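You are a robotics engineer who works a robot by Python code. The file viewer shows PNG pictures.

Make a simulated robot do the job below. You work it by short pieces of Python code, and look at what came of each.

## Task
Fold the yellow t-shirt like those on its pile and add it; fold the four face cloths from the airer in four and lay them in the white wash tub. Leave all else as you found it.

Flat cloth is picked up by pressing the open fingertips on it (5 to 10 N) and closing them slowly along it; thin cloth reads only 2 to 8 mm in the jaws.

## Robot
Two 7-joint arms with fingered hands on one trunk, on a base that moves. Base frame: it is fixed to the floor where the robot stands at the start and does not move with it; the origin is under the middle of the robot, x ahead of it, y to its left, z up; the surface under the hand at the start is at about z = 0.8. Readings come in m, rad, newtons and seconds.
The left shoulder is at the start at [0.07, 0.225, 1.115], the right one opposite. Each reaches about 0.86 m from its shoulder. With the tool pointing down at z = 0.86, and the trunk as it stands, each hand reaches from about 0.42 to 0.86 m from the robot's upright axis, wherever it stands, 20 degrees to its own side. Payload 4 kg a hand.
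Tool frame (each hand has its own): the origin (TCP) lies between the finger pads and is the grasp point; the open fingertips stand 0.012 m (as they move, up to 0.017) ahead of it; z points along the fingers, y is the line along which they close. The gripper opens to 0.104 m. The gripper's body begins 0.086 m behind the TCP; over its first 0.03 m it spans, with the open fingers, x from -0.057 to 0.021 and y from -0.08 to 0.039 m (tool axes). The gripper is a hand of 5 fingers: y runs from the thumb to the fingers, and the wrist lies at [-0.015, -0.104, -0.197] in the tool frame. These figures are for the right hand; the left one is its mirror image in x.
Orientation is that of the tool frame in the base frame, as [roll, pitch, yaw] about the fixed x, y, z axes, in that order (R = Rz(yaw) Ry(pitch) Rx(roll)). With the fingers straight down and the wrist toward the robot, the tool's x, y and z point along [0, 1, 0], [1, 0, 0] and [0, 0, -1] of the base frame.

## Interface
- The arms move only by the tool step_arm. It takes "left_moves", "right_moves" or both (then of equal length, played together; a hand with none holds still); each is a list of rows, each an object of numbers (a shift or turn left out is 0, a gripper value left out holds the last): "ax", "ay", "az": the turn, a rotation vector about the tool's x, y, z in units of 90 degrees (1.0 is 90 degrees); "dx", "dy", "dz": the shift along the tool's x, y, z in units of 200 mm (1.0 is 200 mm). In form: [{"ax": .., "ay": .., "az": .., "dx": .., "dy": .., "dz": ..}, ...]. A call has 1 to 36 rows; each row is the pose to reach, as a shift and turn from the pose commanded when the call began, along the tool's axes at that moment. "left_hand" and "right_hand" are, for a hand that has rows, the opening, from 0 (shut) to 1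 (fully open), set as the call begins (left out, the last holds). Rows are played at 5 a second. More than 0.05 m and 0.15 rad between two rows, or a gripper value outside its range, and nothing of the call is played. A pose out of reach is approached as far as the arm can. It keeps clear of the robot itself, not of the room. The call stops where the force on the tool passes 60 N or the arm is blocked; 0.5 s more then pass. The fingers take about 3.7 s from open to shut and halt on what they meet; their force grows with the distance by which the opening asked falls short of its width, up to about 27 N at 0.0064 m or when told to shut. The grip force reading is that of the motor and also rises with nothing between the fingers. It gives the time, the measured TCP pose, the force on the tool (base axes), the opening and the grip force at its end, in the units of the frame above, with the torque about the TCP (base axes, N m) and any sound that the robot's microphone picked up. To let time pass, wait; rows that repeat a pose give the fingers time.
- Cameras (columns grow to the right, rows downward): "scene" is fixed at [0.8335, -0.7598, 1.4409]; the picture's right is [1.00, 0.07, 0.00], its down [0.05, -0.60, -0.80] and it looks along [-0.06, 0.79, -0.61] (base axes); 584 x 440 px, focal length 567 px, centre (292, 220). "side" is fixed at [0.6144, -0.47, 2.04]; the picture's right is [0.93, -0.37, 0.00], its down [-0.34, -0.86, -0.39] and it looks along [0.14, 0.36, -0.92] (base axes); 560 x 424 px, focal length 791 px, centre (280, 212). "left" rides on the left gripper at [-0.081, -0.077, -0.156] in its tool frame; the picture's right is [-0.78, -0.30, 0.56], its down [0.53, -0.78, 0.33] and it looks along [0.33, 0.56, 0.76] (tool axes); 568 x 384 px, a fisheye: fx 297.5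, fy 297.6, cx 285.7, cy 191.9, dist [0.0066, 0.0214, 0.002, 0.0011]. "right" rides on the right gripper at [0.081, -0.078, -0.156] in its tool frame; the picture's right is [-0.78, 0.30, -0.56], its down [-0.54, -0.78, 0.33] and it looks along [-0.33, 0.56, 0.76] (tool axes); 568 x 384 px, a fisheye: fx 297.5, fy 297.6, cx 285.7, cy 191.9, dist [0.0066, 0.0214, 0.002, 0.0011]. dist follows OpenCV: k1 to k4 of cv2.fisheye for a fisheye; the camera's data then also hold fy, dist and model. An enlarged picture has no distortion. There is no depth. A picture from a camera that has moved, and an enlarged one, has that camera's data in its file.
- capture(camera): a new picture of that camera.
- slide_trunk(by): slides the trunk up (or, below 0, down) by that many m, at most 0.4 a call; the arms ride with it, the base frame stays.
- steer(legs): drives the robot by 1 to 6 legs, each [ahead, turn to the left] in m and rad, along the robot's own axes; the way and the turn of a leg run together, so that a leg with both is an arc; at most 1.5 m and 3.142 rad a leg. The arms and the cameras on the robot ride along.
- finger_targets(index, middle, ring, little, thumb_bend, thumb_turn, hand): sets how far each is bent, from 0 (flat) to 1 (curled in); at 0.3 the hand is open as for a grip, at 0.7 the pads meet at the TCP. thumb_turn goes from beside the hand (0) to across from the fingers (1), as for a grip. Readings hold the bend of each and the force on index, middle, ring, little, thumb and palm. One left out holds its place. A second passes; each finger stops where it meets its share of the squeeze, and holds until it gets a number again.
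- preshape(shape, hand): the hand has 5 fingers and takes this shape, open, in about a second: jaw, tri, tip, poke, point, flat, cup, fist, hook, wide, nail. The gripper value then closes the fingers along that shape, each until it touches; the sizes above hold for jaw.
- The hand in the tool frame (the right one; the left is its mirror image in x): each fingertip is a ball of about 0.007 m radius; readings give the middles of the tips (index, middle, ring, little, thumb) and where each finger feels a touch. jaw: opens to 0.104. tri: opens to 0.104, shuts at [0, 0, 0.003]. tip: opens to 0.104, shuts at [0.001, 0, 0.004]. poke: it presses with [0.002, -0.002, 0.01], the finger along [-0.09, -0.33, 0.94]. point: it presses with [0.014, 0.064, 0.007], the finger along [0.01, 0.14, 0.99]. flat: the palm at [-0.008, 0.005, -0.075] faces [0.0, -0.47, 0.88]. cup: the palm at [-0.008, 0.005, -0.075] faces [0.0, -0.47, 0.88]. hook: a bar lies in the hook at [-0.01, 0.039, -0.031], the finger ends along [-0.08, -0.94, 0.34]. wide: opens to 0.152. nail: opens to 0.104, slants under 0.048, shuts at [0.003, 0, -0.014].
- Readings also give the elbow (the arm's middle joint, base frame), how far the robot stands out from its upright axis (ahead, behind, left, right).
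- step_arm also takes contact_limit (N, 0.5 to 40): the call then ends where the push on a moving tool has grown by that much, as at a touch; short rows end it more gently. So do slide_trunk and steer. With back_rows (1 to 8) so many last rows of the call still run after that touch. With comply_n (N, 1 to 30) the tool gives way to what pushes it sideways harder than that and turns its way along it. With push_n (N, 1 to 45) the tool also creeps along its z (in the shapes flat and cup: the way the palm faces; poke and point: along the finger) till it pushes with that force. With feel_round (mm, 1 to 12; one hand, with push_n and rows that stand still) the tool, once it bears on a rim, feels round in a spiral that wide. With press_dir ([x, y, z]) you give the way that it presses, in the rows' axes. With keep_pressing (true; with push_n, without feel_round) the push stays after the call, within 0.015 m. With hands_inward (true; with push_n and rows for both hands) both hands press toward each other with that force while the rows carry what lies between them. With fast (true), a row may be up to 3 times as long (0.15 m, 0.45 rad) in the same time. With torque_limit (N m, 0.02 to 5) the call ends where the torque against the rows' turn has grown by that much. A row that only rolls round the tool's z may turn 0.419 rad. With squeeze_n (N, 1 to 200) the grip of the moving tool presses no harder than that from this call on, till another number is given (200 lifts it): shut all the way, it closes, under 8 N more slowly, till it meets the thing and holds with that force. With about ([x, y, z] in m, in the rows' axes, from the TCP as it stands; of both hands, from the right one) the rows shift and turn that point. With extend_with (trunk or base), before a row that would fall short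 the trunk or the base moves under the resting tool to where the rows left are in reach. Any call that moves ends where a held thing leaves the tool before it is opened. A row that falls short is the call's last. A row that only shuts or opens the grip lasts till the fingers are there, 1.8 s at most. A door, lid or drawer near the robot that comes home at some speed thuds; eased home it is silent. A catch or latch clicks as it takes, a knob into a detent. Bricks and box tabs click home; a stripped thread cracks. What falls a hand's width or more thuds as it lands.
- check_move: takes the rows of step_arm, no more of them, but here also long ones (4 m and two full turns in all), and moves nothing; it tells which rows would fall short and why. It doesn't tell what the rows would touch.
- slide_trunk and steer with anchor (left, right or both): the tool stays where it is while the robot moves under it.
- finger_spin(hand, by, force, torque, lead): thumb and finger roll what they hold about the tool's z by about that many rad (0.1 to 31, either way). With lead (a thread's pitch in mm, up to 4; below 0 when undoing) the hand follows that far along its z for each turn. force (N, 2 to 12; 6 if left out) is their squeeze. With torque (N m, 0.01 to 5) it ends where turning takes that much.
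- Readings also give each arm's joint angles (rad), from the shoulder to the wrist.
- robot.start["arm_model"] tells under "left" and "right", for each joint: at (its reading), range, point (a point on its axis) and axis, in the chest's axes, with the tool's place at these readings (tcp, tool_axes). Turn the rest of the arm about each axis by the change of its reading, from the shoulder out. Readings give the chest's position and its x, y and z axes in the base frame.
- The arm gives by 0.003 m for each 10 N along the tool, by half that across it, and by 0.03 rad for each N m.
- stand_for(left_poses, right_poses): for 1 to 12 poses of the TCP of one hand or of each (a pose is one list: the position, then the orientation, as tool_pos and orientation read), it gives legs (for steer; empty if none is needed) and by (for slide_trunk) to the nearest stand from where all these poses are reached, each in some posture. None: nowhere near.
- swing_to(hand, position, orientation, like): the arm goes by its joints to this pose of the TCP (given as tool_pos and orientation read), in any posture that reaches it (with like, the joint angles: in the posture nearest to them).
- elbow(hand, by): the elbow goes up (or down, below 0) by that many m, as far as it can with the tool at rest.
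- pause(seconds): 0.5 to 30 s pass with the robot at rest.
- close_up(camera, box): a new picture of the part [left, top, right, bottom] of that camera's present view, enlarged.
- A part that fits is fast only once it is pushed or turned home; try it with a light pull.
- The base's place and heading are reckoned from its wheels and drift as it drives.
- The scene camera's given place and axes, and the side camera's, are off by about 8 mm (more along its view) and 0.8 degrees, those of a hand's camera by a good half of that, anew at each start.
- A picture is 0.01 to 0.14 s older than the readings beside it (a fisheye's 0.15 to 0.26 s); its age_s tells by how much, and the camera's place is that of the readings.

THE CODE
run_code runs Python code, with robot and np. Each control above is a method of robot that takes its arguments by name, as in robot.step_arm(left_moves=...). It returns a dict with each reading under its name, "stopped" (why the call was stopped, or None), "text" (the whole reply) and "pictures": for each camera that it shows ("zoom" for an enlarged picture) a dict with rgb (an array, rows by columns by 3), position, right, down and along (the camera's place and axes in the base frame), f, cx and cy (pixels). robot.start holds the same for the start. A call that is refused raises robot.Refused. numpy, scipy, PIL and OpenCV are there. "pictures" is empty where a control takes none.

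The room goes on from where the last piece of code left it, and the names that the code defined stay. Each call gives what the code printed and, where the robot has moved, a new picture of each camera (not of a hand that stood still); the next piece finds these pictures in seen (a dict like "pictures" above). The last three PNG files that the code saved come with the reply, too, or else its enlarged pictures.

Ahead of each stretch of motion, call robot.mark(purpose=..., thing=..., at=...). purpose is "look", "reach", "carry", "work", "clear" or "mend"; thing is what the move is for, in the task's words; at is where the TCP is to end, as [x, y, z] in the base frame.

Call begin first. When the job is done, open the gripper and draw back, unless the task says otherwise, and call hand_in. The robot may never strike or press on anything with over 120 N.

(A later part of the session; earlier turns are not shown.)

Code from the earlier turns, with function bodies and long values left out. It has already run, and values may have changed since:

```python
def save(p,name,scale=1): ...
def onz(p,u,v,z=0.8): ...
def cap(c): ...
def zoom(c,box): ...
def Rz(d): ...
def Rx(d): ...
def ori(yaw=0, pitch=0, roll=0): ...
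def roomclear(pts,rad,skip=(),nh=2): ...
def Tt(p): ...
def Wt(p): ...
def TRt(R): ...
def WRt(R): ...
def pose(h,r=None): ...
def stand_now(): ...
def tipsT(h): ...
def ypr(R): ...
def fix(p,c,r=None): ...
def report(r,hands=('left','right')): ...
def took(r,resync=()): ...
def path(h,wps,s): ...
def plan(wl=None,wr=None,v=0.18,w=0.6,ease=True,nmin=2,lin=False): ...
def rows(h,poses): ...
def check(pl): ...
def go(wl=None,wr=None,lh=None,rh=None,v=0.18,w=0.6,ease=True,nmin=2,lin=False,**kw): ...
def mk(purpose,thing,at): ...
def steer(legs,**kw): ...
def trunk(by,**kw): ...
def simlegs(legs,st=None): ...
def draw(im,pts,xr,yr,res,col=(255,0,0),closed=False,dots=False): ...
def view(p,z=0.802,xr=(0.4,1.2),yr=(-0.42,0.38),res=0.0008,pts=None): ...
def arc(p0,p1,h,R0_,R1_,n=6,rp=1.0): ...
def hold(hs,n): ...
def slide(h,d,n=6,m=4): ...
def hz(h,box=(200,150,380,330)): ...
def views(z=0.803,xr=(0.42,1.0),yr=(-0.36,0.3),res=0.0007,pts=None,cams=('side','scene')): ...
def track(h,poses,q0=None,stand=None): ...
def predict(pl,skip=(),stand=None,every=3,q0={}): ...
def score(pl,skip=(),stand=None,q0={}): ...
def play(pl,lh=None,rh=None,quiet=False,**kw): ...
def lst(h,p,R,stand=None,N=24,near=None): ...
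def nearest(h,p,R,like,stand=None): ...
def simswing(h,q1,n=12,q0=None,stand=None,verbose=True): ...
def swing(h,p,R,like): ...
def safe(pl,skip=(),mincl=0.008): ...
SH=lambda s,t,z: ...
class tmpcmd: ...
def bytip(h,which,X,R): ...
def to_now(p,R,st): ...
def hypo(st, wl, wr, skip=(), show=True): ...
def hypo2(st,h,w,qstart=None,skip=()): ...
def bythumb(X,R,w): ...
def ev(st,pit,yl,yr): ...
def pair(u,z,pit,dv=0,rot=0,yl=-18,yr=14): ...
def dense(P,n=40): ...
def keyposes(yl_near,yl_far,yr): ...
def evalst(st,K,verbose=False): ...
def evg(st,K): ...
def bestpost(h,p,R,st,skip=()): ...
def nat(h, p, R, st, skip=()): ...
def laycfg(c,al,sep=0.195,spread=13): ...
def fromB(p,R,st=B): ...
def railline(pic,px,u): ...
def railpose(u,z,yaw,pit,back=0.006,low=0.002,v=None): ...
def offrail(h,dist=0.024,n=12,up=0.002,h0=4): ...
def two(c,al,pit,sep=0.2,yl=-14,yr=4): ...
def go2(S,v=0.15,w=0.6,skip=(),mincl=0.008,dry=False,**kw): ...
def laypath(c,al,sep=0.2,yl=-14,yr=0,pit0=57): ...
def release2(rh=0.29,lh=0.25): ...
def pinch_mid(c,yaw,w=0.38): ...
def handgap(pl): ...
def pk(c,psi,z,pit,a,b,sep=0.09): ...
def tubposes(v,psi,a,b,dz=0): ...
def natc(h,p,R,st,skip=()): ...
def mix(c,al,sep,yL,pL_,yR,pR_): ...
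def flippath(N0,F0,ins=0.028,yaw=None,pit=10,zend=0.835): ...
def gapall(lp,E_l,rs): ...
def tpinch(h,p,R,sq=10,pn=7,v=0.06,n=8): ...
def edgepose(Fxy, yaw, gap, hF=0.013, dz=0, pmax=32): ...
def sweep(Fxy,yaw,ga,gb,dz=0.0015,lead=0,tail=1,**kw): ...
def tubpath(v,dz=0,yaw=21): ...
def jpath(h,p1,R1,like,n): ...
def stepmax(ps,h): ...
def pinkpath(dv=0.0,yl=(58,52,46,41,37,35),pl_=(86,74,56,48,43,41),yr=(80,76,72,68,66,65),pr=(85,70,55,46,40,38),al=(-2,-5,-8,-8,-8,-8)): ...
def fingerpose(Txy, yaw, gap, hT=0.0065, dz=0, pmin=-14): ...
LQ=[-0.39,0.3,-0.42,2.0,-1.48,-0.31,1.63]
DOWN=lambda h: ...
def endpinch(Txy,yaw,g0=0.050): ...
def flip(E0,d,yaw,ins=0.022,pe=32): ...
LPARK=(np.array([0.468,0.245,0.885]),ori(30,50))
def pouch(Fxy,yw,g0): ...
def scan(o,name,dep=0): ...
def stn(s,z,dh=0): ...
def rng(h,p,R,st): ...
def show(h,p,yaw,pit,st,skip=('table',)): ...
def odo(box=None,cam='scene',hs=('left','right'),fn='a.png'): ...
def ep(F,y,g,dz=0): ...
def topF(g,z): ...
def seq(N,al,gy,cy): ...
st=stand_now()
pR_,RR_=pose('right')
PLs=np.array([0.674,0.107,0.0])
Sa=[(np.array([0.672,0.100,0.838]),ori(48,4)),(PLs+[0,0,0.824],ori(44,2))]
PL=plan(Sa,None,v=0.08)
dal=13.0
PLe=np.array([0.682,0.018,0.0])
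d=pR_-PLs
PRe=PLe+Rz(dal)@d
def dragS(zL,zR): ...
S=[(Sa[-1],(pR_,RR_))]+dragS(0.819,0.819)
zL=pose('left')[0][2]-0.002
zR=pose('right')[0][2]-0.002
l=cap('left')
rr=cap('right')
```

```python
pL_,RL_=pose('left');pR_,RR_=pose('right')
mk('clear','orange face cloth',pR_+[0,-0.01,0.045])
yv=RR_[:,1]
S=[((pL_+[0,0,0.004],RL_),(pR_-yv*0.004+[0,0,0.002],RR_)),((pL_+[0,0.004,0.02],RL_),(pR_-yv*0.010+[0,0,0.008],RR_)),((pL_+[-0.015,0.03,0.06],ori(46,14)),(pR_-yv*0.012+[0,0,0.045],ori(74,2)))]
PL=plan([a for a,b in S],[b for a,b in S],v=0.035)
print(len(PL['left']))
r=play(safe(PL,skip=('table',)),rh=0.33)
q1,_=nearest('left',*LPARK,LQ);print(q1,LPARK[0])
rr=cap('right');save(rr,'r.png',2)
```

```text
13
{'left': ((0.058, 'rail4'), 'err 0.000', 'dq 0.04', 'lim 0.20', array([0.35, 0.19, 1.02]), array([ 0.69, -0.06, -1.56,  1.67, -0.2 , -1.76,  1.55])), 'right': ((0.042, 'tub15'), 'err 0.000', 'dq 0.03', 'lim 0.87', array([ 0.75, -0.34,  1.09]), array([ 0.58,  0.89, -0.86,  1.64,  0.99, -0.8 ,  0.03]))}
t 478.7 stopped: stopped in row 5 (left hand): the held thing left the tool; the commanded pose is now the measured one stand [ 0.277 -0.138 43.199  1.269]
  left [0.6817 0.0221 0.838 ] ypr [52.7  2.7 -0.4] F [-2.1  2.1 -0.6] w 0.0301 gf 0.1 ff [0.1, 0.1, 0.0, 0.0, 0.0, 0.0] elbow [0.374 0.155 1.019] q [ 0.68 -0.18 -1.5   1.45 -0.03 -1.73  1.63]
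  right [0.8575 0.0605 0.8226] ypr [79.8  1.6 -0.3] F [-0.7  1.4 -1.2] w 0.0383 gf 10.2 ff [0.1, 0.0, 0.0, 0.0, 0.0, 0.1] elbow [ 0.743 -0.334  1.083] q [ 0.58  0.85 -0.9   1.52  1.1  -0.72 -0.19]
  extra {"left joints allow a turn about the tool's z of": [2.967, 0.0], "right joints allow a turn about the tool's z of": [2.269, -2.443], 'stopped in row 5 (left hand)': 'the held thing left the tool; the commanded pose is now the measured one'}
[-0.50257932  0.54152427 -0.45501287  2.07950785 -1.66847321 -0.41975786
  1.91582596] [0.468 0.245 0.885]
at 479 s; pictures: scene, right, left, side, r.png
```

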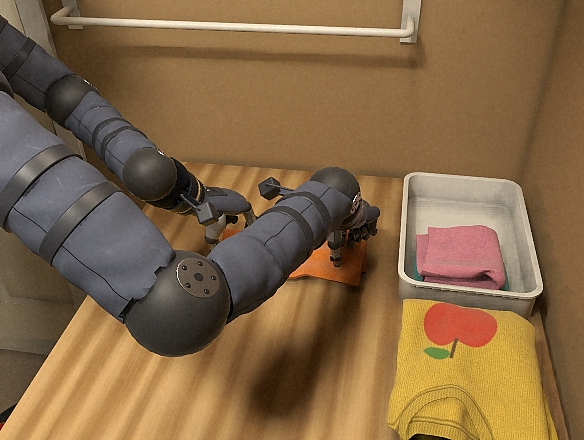

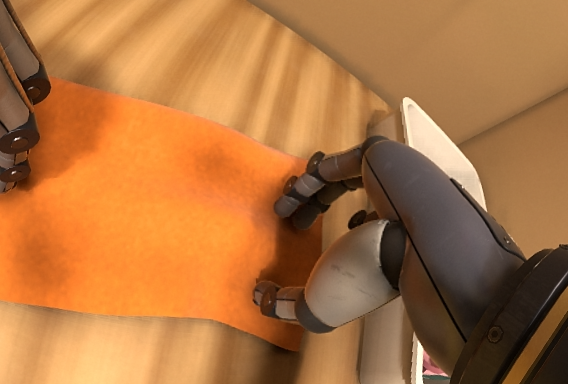

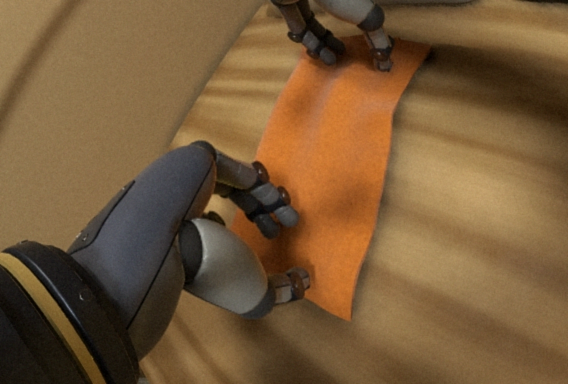

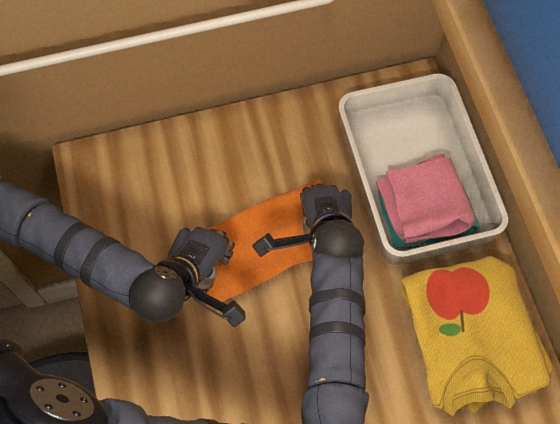

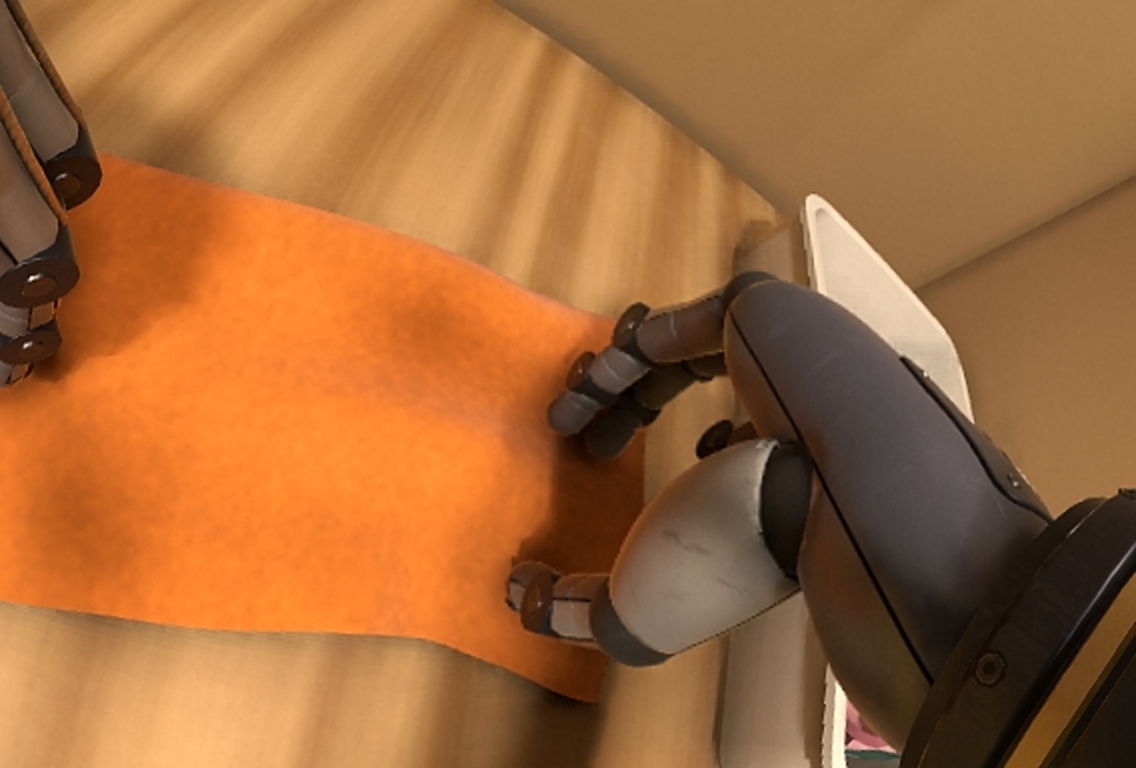

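```python
S=[((np.array([0.66,0.06,0.885]),ori(44,16)),(np.array([0.856,0.045,0.865]),ori(66,2)))]
r=go2(S,v=0.12,skip=('table',),rh=0.30)
q1,E1=nearest('left',*LPARK,LQ);print(q1.round(2),E1.round(2))
print(simswing('left',q1))
z2=zoom('scene',[250,210,390,310]);save(z2,'z2.png',2)
```

```text
rows 4 camgap 0.115 sep 0.182..0.198
{'left': ((0.036, 'rail4'), 'err 0.000', 'dq 0.11', 'lim 0.24', array([0.35, 0.21, 1.03]), array([ 0.76, -0.01, -1.62,  1.75, -0.17, -1.77,  1.6 ])), 'right': ((0.051, 'tub15'), 'err 0.000', 'dq 0.17', 'lim 0.78', array([ 0.74, -0.36,  1.09]), array([ 0.52,  0.92, -0.81,  1.73,  0.83, -0.83,  0.27]))}
t 480.1 stopped: None stand [ 0.277 -0.138 43.204  1.269]
  left [0.6601 0.0597 0.8849] ypr [44.1 15.6  0.1] F [-0.8 -0.8  0. ] w 0.0316 gf 0.1 ff [0.1, 0.0, 0.0, 0.0, 0.1, 0.0] elbow [0.352 0.21  1.027] q [ 0.75 -0.01 -1.61  1.75 -0.17 -1.77  1.58]
  right [0.8564 0.045  0.8648] ypr [65.7  2.1 -0.1] F [ 1.2  1.4 -0.1] w 0.0312 gf 0.1 ff [0.1, 0.1, 0.1, 0.0, 0.0, 0.1] elbow [ 0.739 -0.36   1.091] q [ 0.51  0.92 -0.8   1.73  0.82 -0.83  0.27]
  extra {"left joints allow a turn about the tool's z of": [1.745, -0.524], "right joints allow a turn about the tool's z of": [2.094, -2.967]}
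[-0.5   0.54 -0.45  2.08 -1.67 -0.42  1.92] [-0.03  0.11  1.01]
0.0 [0.66  0.06  0.885] cam [ 0.63 -0.08  1.01] E [0.35 0.21 1.03] (0.038, 'rail4')
0.08 [0.67  0.063 0.887] cam [ 0.63 -0.06  1.02] E [0.32 0.2  1.01] (0.05, 'rail4')
0.17 [0.675 0.076 0.891] cam [ 0.62 -0.05  1.03] E [0.29 0.2  0.99] (0.061, 'handle4')
0.25 [0.675 0.095 0.895] cam [ 0.61 -0.02  1.03] E [0.26 0.19 0.97] (0.05, 'handle5')
0.33 [0.668 0.12  0.899] cam [ 0.6  -0.    1.03] E [0.23 0.18 0.96] (0.048, 'handle5')
0.42 [0.654 0.147 0.901] cam [0.58 0.02 1.02] E [0.2  0.17 0.95] (0.056, 'handle5')
0.5 [0.635 0.174 0.902] cam [0.56 0.04 1.01] E [0.16 0.16 0.95] (0.067, 'handle5')
0.58 [0.611 0.197 0.903] cam [0.53 0.05 1.  ] E [0.13 0.15 0.95] (0.076, 'handle5')
0.67 [0.584 0.217 0.903] cam [0.5  0.07 0.99] E [0.09 0.14 0.95] (0.075, 'wall17')
0.75 [0.556 0.232 0.902] cam [0.47 0.08 0.97] E [0.06 0.13 0.96] (0.063, 'wall17')
0.83 [0.527 0.241 0.899] cam [0.44 0.08 0.96] E [0.03 0.12 0.98] (0.057, 'wall17')
0.92 [0.497 0.245 0.893] cam [0.4  0.09 0.94] E [0.   0.11 0.99] (0.055, 'wall17')
1.0 [0.468 0.245 0.885] cam [0.36 0.09 0.93] E [-0.03  0.11  1.01] (0.057, 'wall17')
(0.038, 'rail4')
at 480 s; pictures: scene, right, left, side, z2.png
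```

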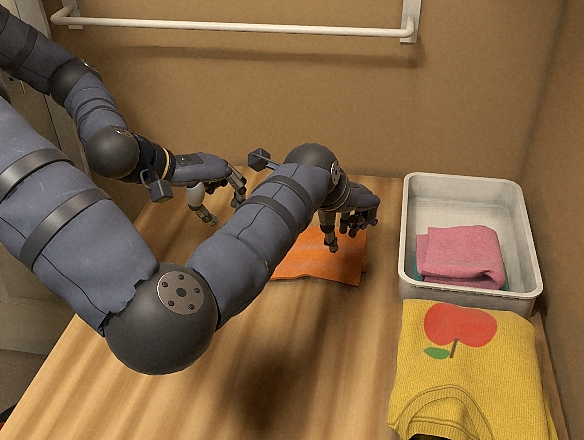

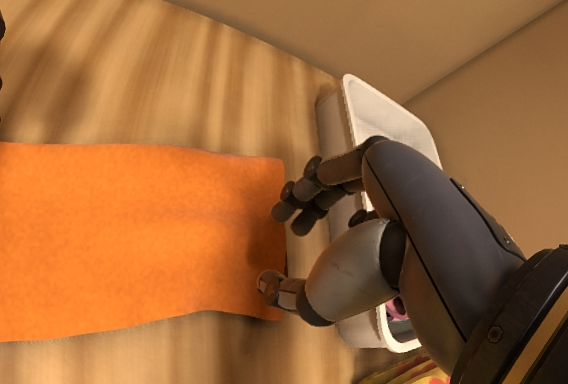

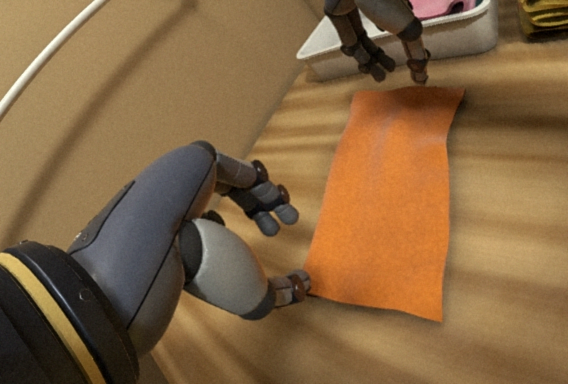

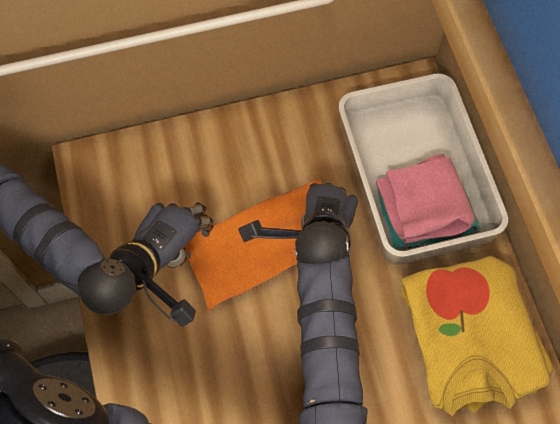

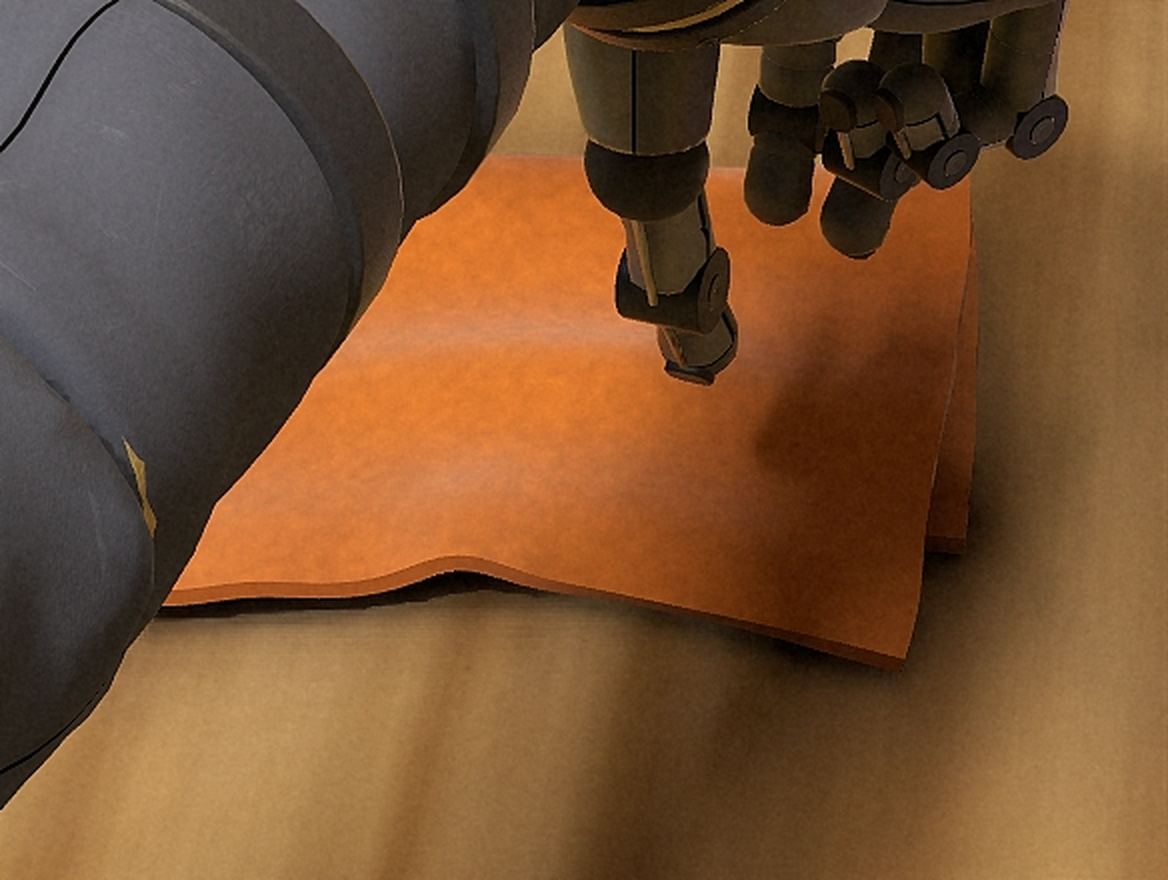

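```python
TRc=onz(z2,903/2,672/2,0.7994);BRc=onz(z2,964/2,555/2,0.7994);print(TRc.round(4),BRc.round(4),np.linalg.norm(TRc-BRc))
zl=zoom('left',[290,260,470,340]);save(zl,'z1.png',2)
a=zoom('side',[170,160,350,320]);save(a,'a.png',2)
l=cap('left');save(l,'l.png',2)
```

```text
[0.8865 0.004  0.7994] [0.8958 0.0392 0.7994] 0.03638231487319522
at 480 s; pictures: z1.png, a.png, l.png
```

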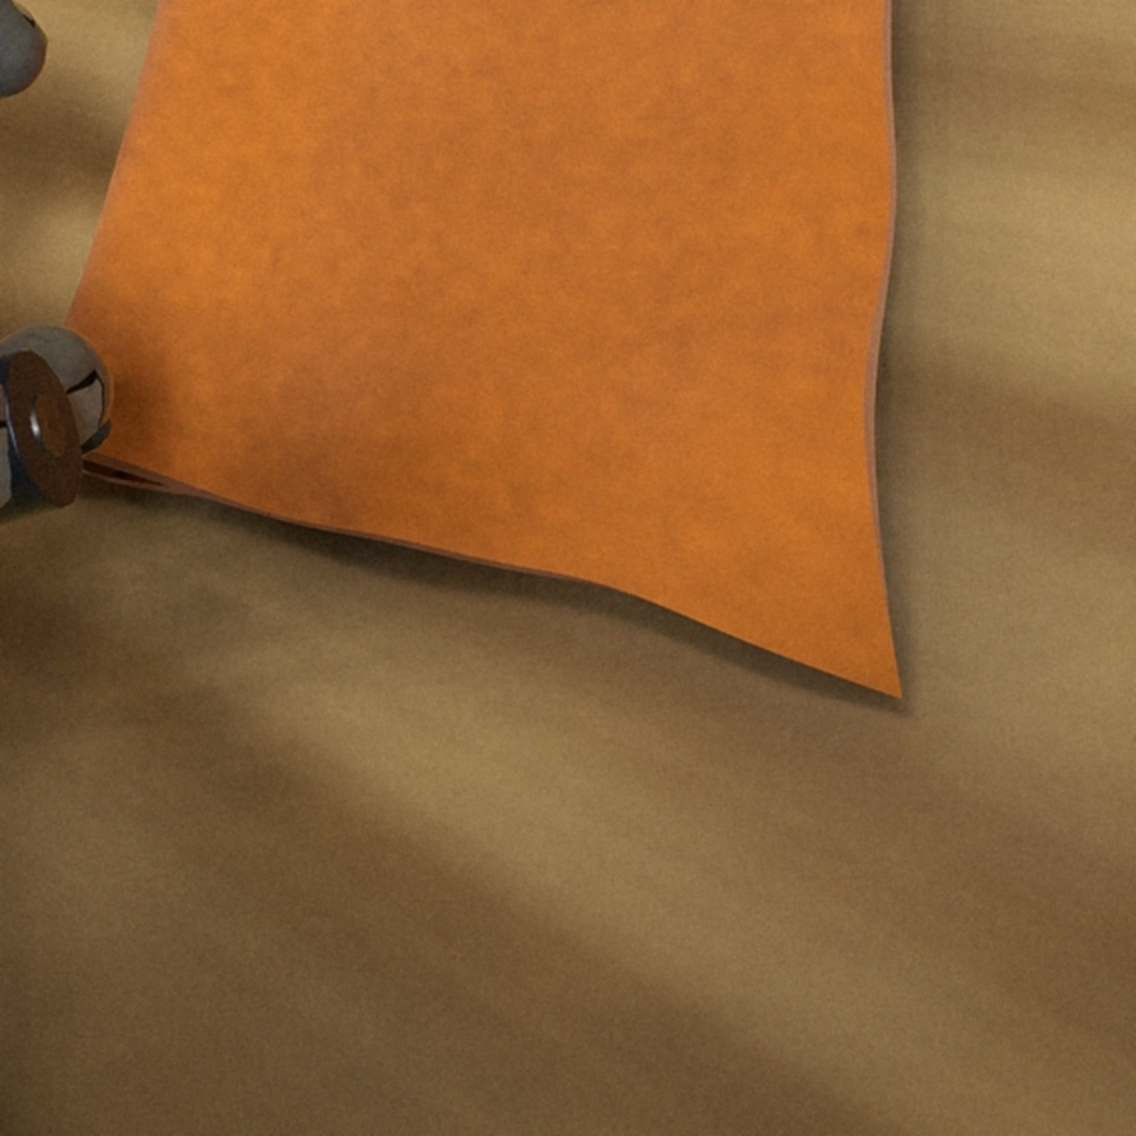

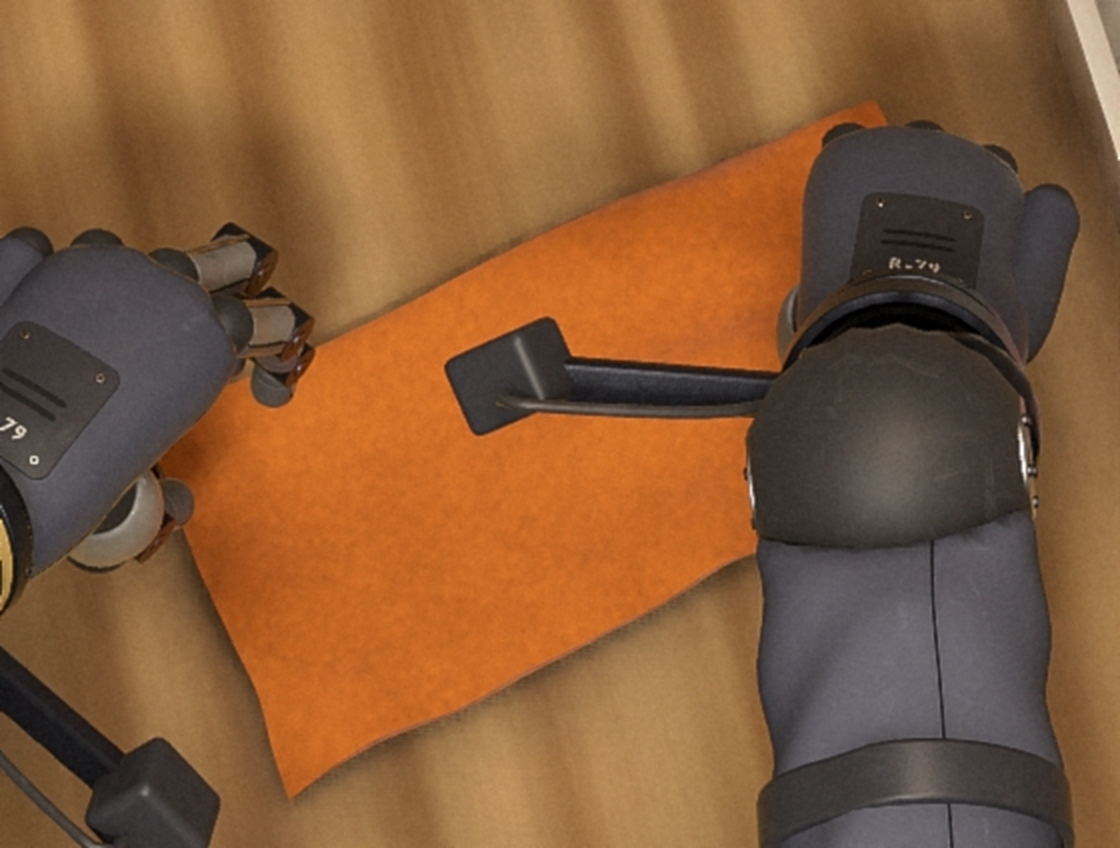

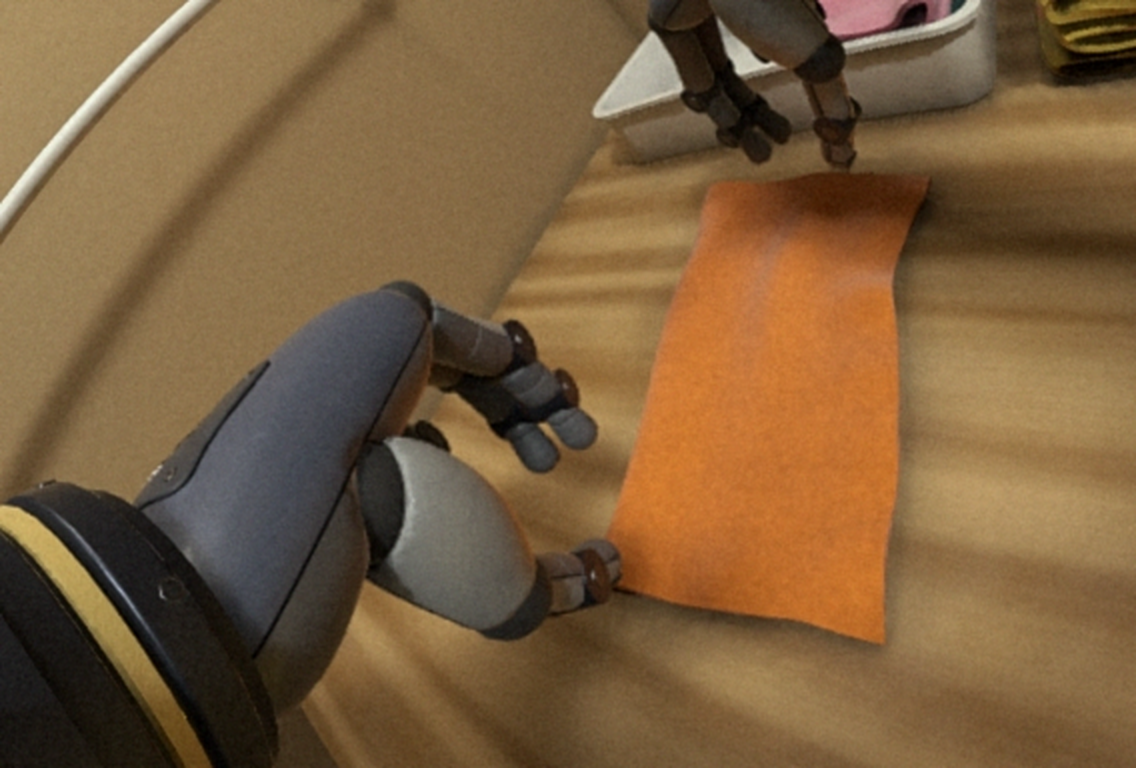

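```python
TLc=onz(a,291/2,798/2,0.805);print('TL',TLc.round(4),onz(zl,902/2,697/2,0.805).round(4))
print('fold far',onz(a,876/2,101/2,0.807).round(4),onz(l,708/2,183/2,0.81).round(4))
print('fold near',onz(l,596/2,585/2,0.805).round(4))
for px in [(320,346),(570,220),(690,176)]: print('fold',onz(a,px[0]/2,px[1]/2,0.807).round(4))
for px in [(370,748),(460,710),(600,640),(750,554)]: print('edge',onz(a,px[0]/2,px[1]/2,0.806).round(4))
mk('clear','orange face cloth',LPARK[0])
r=swing('left',*LPARK,q1)
```

```text
TL [ 0.6534 -0.0279  0.805 ] [ 0.656  -0.0293  0.805 ]
fold far [0.8894 0.1495 0.807 ] [0.9045 0.1561 0.81  ]
fold near [0.638  0.1048 0.805 ]
fold [0.6958 0.1128 0.807 ]
fold [0.783  0.1344 0.807 ]
fold [0.8241 0.1394 0.807 ]
edge [ 0.6801 -0.0192  0.806 ]
edge [ 0.7094 -0.0146  0.806 ]
edge [ 0.7563 -0.0041  0.806 ]
edge [0.8083 0.0109 0.806 ]
t 483.2 stopped: None stand [ 0.277 -0.138 43.204  1.27 ]
  left [0.4677 0.2449 0.8844] ypr [30.  49.9  0.1] F [-2.   1.2  1.7] w 0.0317 gf 0.0 ff [0.0, 0.0, 0.1, 0.1, 0.0, 0.1] elbow [-0.027  0.108  1.009] q [-0.5   0.54 -0.46  2.08 -1.67 -0.42  1.91]
at 483 s; pictures: scene, left, side
```

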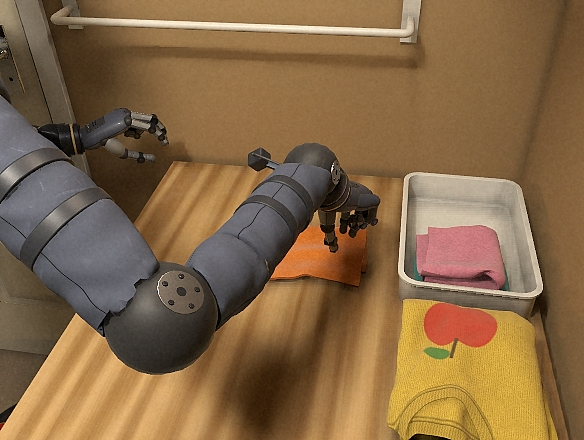

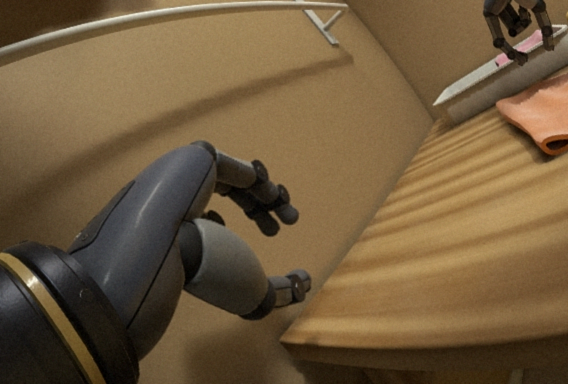

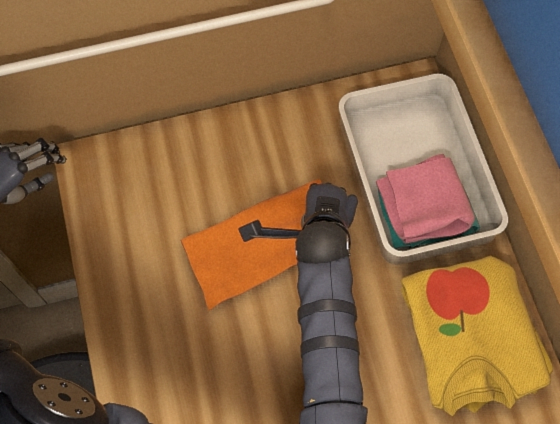

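```python
Tc=np.array([0.853,0.016]);yc=-2
hov=fingerpose(Tc,yc,0.050,hT=0.003,dz=0.022)
mk('mend','orange face cloth',hov[0])
PL=plan(None,[(np.array([0.865,0.028,0.862]),ori(25,0)),hov],v=0.12,w=0.7)
predict(PL,skip=('table',))
r=play(safe(PL,skip=('table',)),rh=(0.050-0.0155)/0.104)
rr=cap('right');save(rr,'r.png',2)
z2=zoom('scene',[310,230,400,310]);save(z2,'z2.png',2)
print(tipsT('right').round(4))
```

```text
right 2 [0.858 0.04  0.865] elbow [ 0.73 -0.36  1.08] q [ 0.45  0.88 -0.75  1.79  0.58 -0.97  0.6 ] err 0.0 0.0 (0.074, 'tub15')
right 5 [0.864 0.029 0.862] elbow [ 0.72 -0.34  1.05] q [ 0.42  0.77 -0.69  1.82  0.32 -1.26  0.99] err 0.0 0.0 (0.069, 'tub15')
right 8 [0.874 0.018 0.844] elbow [ 0.7  -0.31  1.03] q [ 0.41  0.64 -0.65  1.72  0.15 -1.49  1.29] err 0.0 0.0 (0.049, 'tub15')
right 10 [0.878 0.015 0.835] elbow [ 0.7  -0.3   1.02] q [ 0.42  0.6  -0.64  1.68  0.12 -1.54  1.36] err 0.0 0.0 (0.041, 'tub15')
{'right': ((0.041, 'tub15'), 'err 0.000', 'dq 0.17', 'lim 0.47', array([ 0.7 , -0.3 ,  1.02]), array([ 0.42,  0.6 , -0.64,  1.68,  0.12, -1.54,  1.36]))}
t 485.8 stopped: None stand [ 0.277 -0.138 43.204  1.269]
  right [0.8772 0.015  0.8354] ypr [-1.9 -1.9 -0.2] F [ 0.   1.7 -1.4] w 0.034 gf 0.0 ff [0.0, 0.0, 0.1, 0.0, 0.0, 0.0] elbow [ 0.696 -0.295  1.02 ] q [ 0.42  0.6  -0.64  1.68  0.12 -1.54  1.35]
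  extra {"right joints allow a turn about the tool's z of": [0.873, -3.84]}
[[ 0.902   0.0231  0.8311]
 [ 0.9008  0.0054  0.83  ]
 [ 0.8713 -0.0101  0.8899]
 [ 0.8703 -0.0215  0.8974]
 [ 0.8521  0.0168  0.8335]]
at 486 s; pictures: scene, right, side, r.png, z2.png
```

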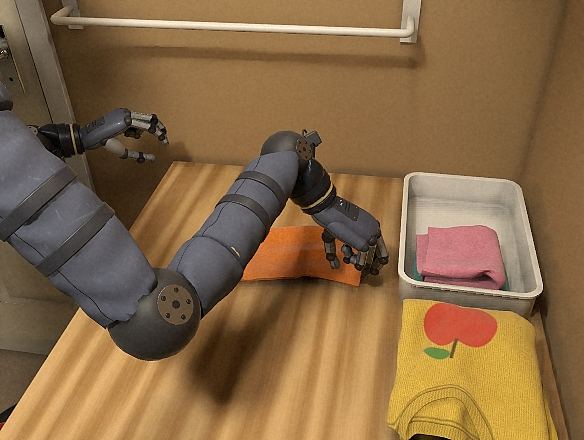

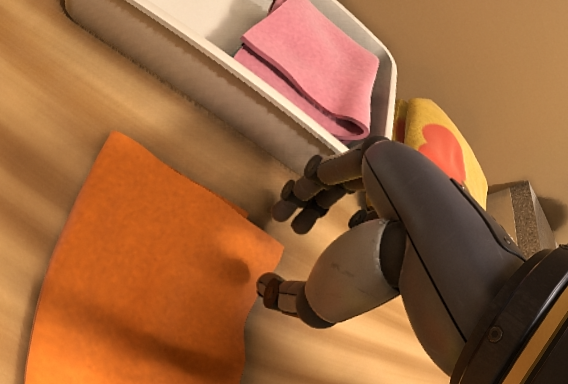

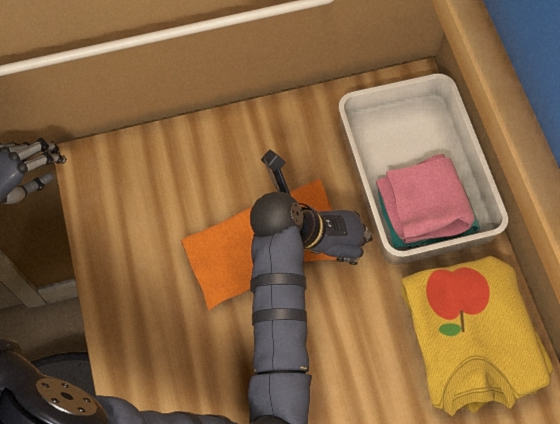

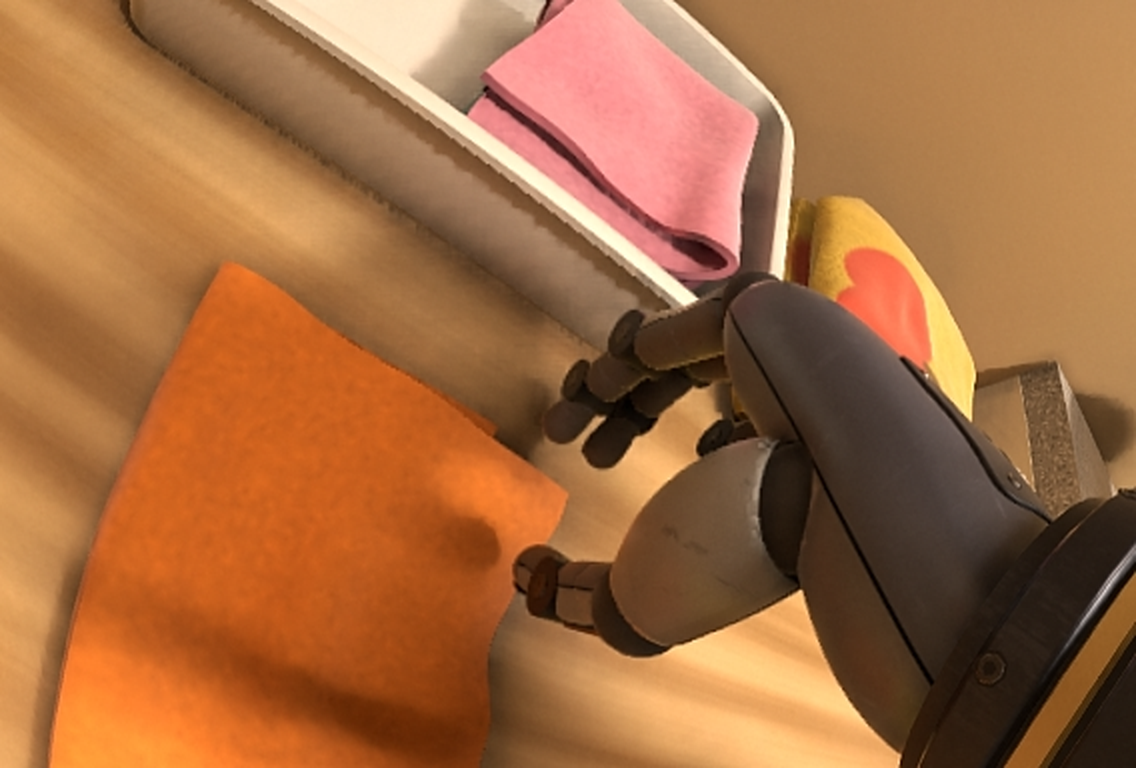

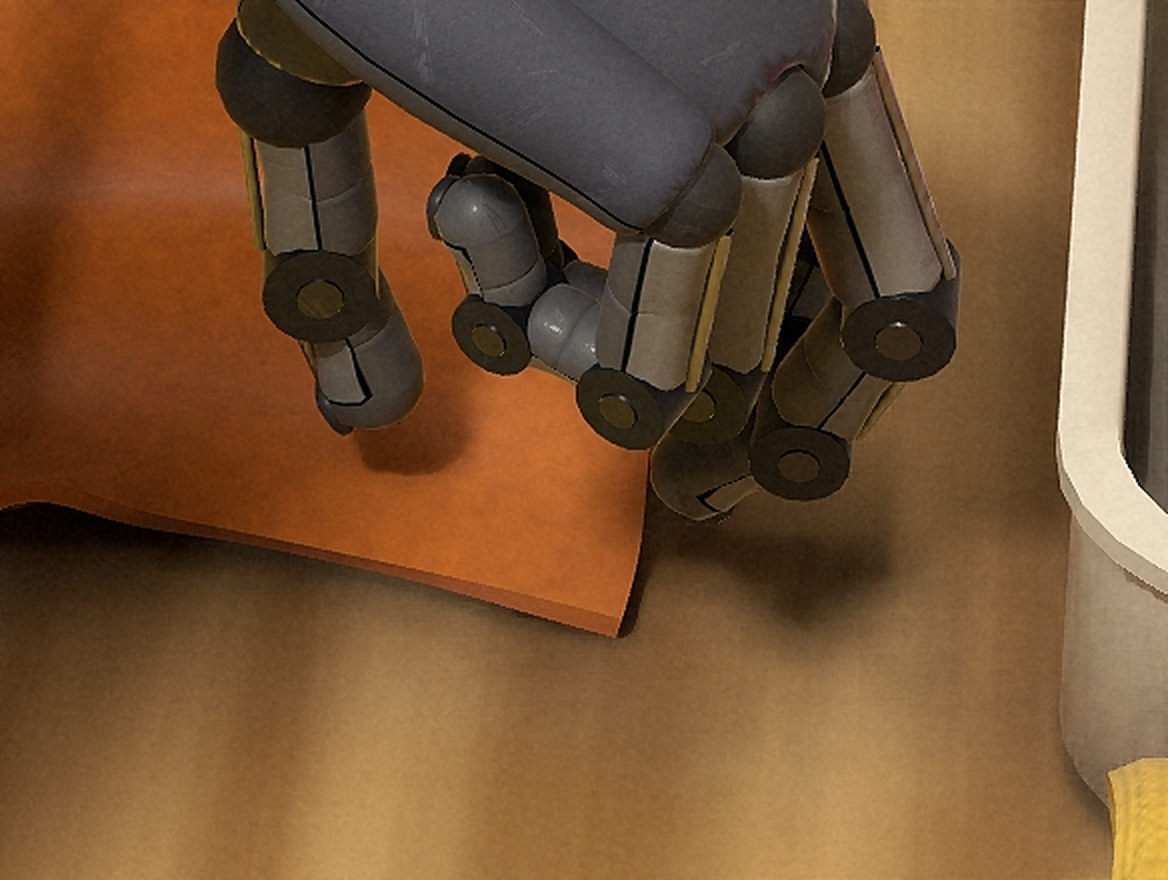

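```python
print('TR',onz(rr,568/2,495/2,0.8035).round(4),'BR',onz(rr,497/2,428/2,0.8035).round(4))
for px in [(553,535),(505,612),(488,660),(488,720)]: print(onz(rr,px[0]/2,px[1]/2,0.805).round(4))
print('fold far',onz(rr,224/2,263/2,0.81).round(4))
```

```text
TR [8.914e-01 8.000e-04 8.035e-01] BR [0.9005 0.0368 0.8035]
[0.874  0.0022 0.805 ]
[0.8411 0.0101 0.805 ]
[0.8236 0.0101 0.805 ]
[0.8043 0.0027 0.805 ]
fold far [0.8953 0.1467 0.81  ]
at 486 s; pictures: none, as the robot has not moved
```

```python
Tc=np.array([0.858,0.0145]);g0=0.050
mk('mend','orange face cloth',fingerpose(Tc,yc,0.02,hT=0.0035)[0])
go(None,[fingerpose(Tc,yc,g0,hT=0.0035,dz=0.005)],v=0.07,quiet=True,nmin=3)
r=play(hold(['right'],5),push_n=6,quiet=True);p=pose('right')[0];dz=p[2]-fingerpose(Tc,yc,g0,hT=0.0035)[0][2]-0.002
print('pressed',p.round(4),round(dz,4),r['right_wrist_force'],r['right_finger forces'])
gs=list(np.linspace(g0,0.020,6)[1:])+[0.020]*4
ps=[fingerpose(Tc+Rz(yc)[:2,0]*(g0-g)*0.15,yc,g,hT=0.0035,dz=dz,pmin=-5) for g in gs]
r=play({'right':ps},rh=0,push_n=6,squeeze_n=10,press_dir=DOWN('right'))
p,R=pose('right');pc=p.copy()
r=go(None,[(p+[0,0.008,0.028],R)],v=0.06,nmin=3)
rr=cap('right');save(rr,'r.png',2)
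z2=zoom('scene',[300,220,400,310]);save(z2,'z2.png',2)
```

```text
pressed [0.8824 0.0142 0.8127] -0.0027 [-1.0, 0.0, 6.3] [1.8, 0.8, 0.1, 0.0, 0.0, 0.0]
t 490.6 stopped: None stand [ 0.276 -0.138 43.212  1.269]
  right [0.8716 0.0147 0.8137] ypr [-1.5 -5.   0. ] F [-1.5 -0.3  5.7] w 0.0 gf 9.5 ff [0.1, 0.0, 0.0, 0.1, 0.0, 0.1] elbow [ 0.691 -0.293  1.016] q [ 0.4   0.58 -0.63  1.62  0.15 -1.5   1.33]
  extra {'left_mean force': [-1.97, 1.64, 1.62], 'right_mean force': [0.21, 0.39, 6.1], "right joints allow a turn about the tool's z of": [2.094, -2.967]}
t 491.8 stopped: None stand [ 0.277 -0.138 43.199  1.269]
  right [0.8724 0.0213 0.8421] ypr [-1.7 -5.1 -0.2] F [ 0.6  0.3 -0.4] w 0.0 gf 9.6 ff [0.0, 0.1, 0.1, 0.0, 0.0, 0.0] elbow [ 0.697 -0.287  1.02 ] q [ 0.44  0.58 -0.61  1.67  0.17 -1.58  1.31]
  extra {"right joints allow a turn about the tool's z of": [2.443, -3.316]}
at 492 s; pictures: scene, right, side, r.png, z2.png
```

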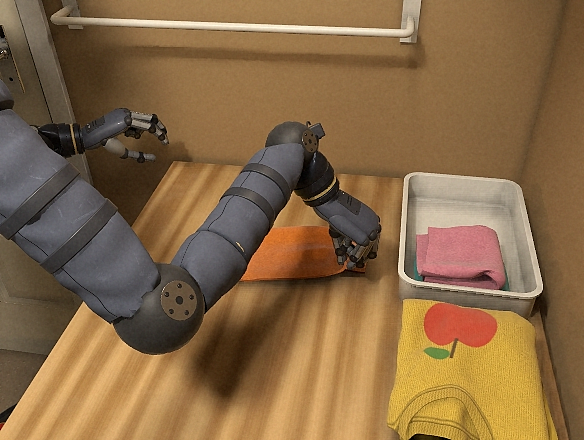

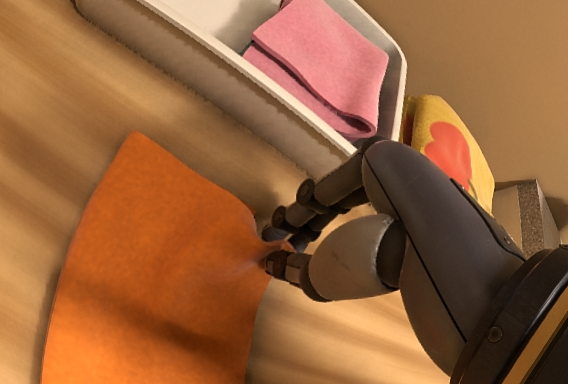

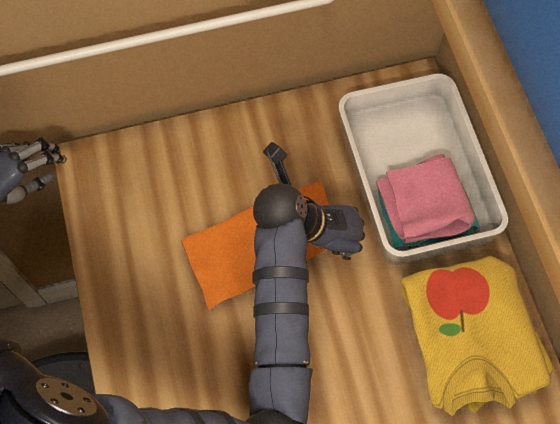

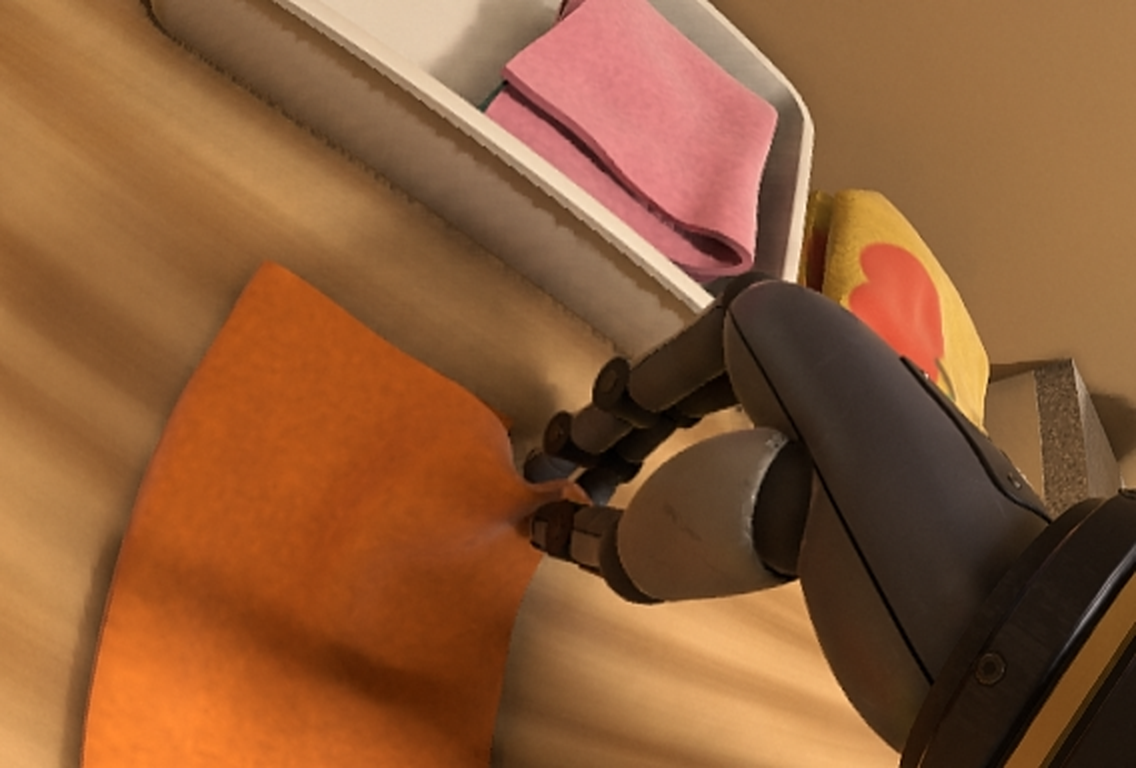

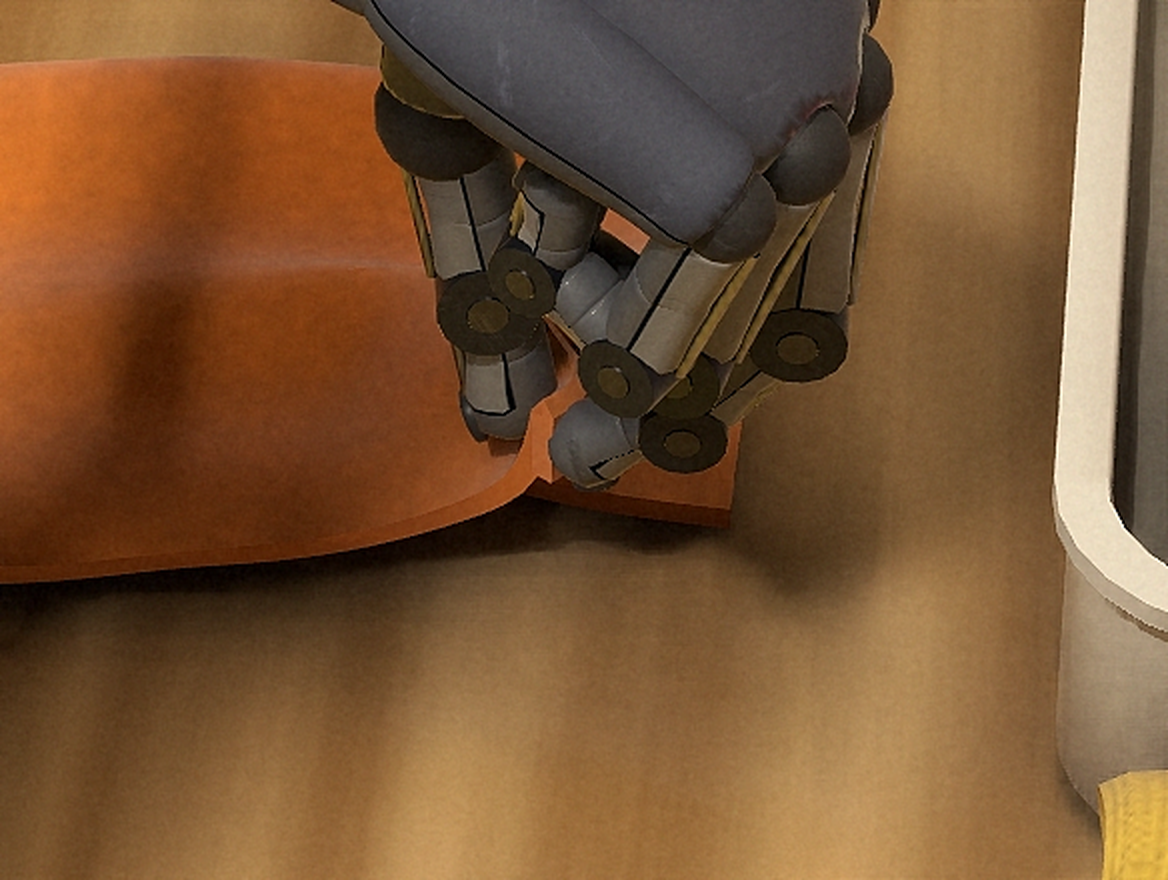

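```python
tgt=np.array([0.880,0.043,0.832])
mk('mend','orange face cloth',tgt)
PL=plan(None,[(np.array([0.876,0.05,0.872]),ori(5,-3)),(np.array([0.877,0.082,0.872]),ori(11,-2)),(np.array([0.879,0.066,0.848]),ori(13,-3)),(tgt,ori(13,-4))],v=0.09)
r=play(safe(PL,skip=('table',)))
rr=cap('right');save(rr,'r.png',2)
z2=zoom('scene',[240,200,400,310]);save(z2,'z2.png',2)
a=zoom('side',[170,150,370,320]);save(a,'a.png',2)
```

```text
{'right': ((0.032, 'tub15'), 'err 0.000', 'dq 0.06', 'lim 0.42', array([ 0.7 , -0.29,  1.03]), array([ 0.47,  0.61, -0.67,  1.62,  0.23, -1.38,  1.12]))}
t 494.0 stopped: None stand [ 0.277 -0.138 43.207  1.27 ]
  right [0.8798 0.0435 0.8319] ypr [13.1 -4.1  0.2] F [ 0.9  0.5 -0.7] w 0.0 gf 9.4 ff [0.1, 0.0, 0.0, 0.0, 0.1, 0.0] elbow [ 0.705 -0.29   1.029] q [ 0.47  0.61 -0.67  1.62  0.24 -1.38  1.12]
  extra {"right joints allow a turn about the tool's z of": [2.094, -2.618]}
at 494 s; pictures: scene, right, side, r.png, z2.png, a.png
```

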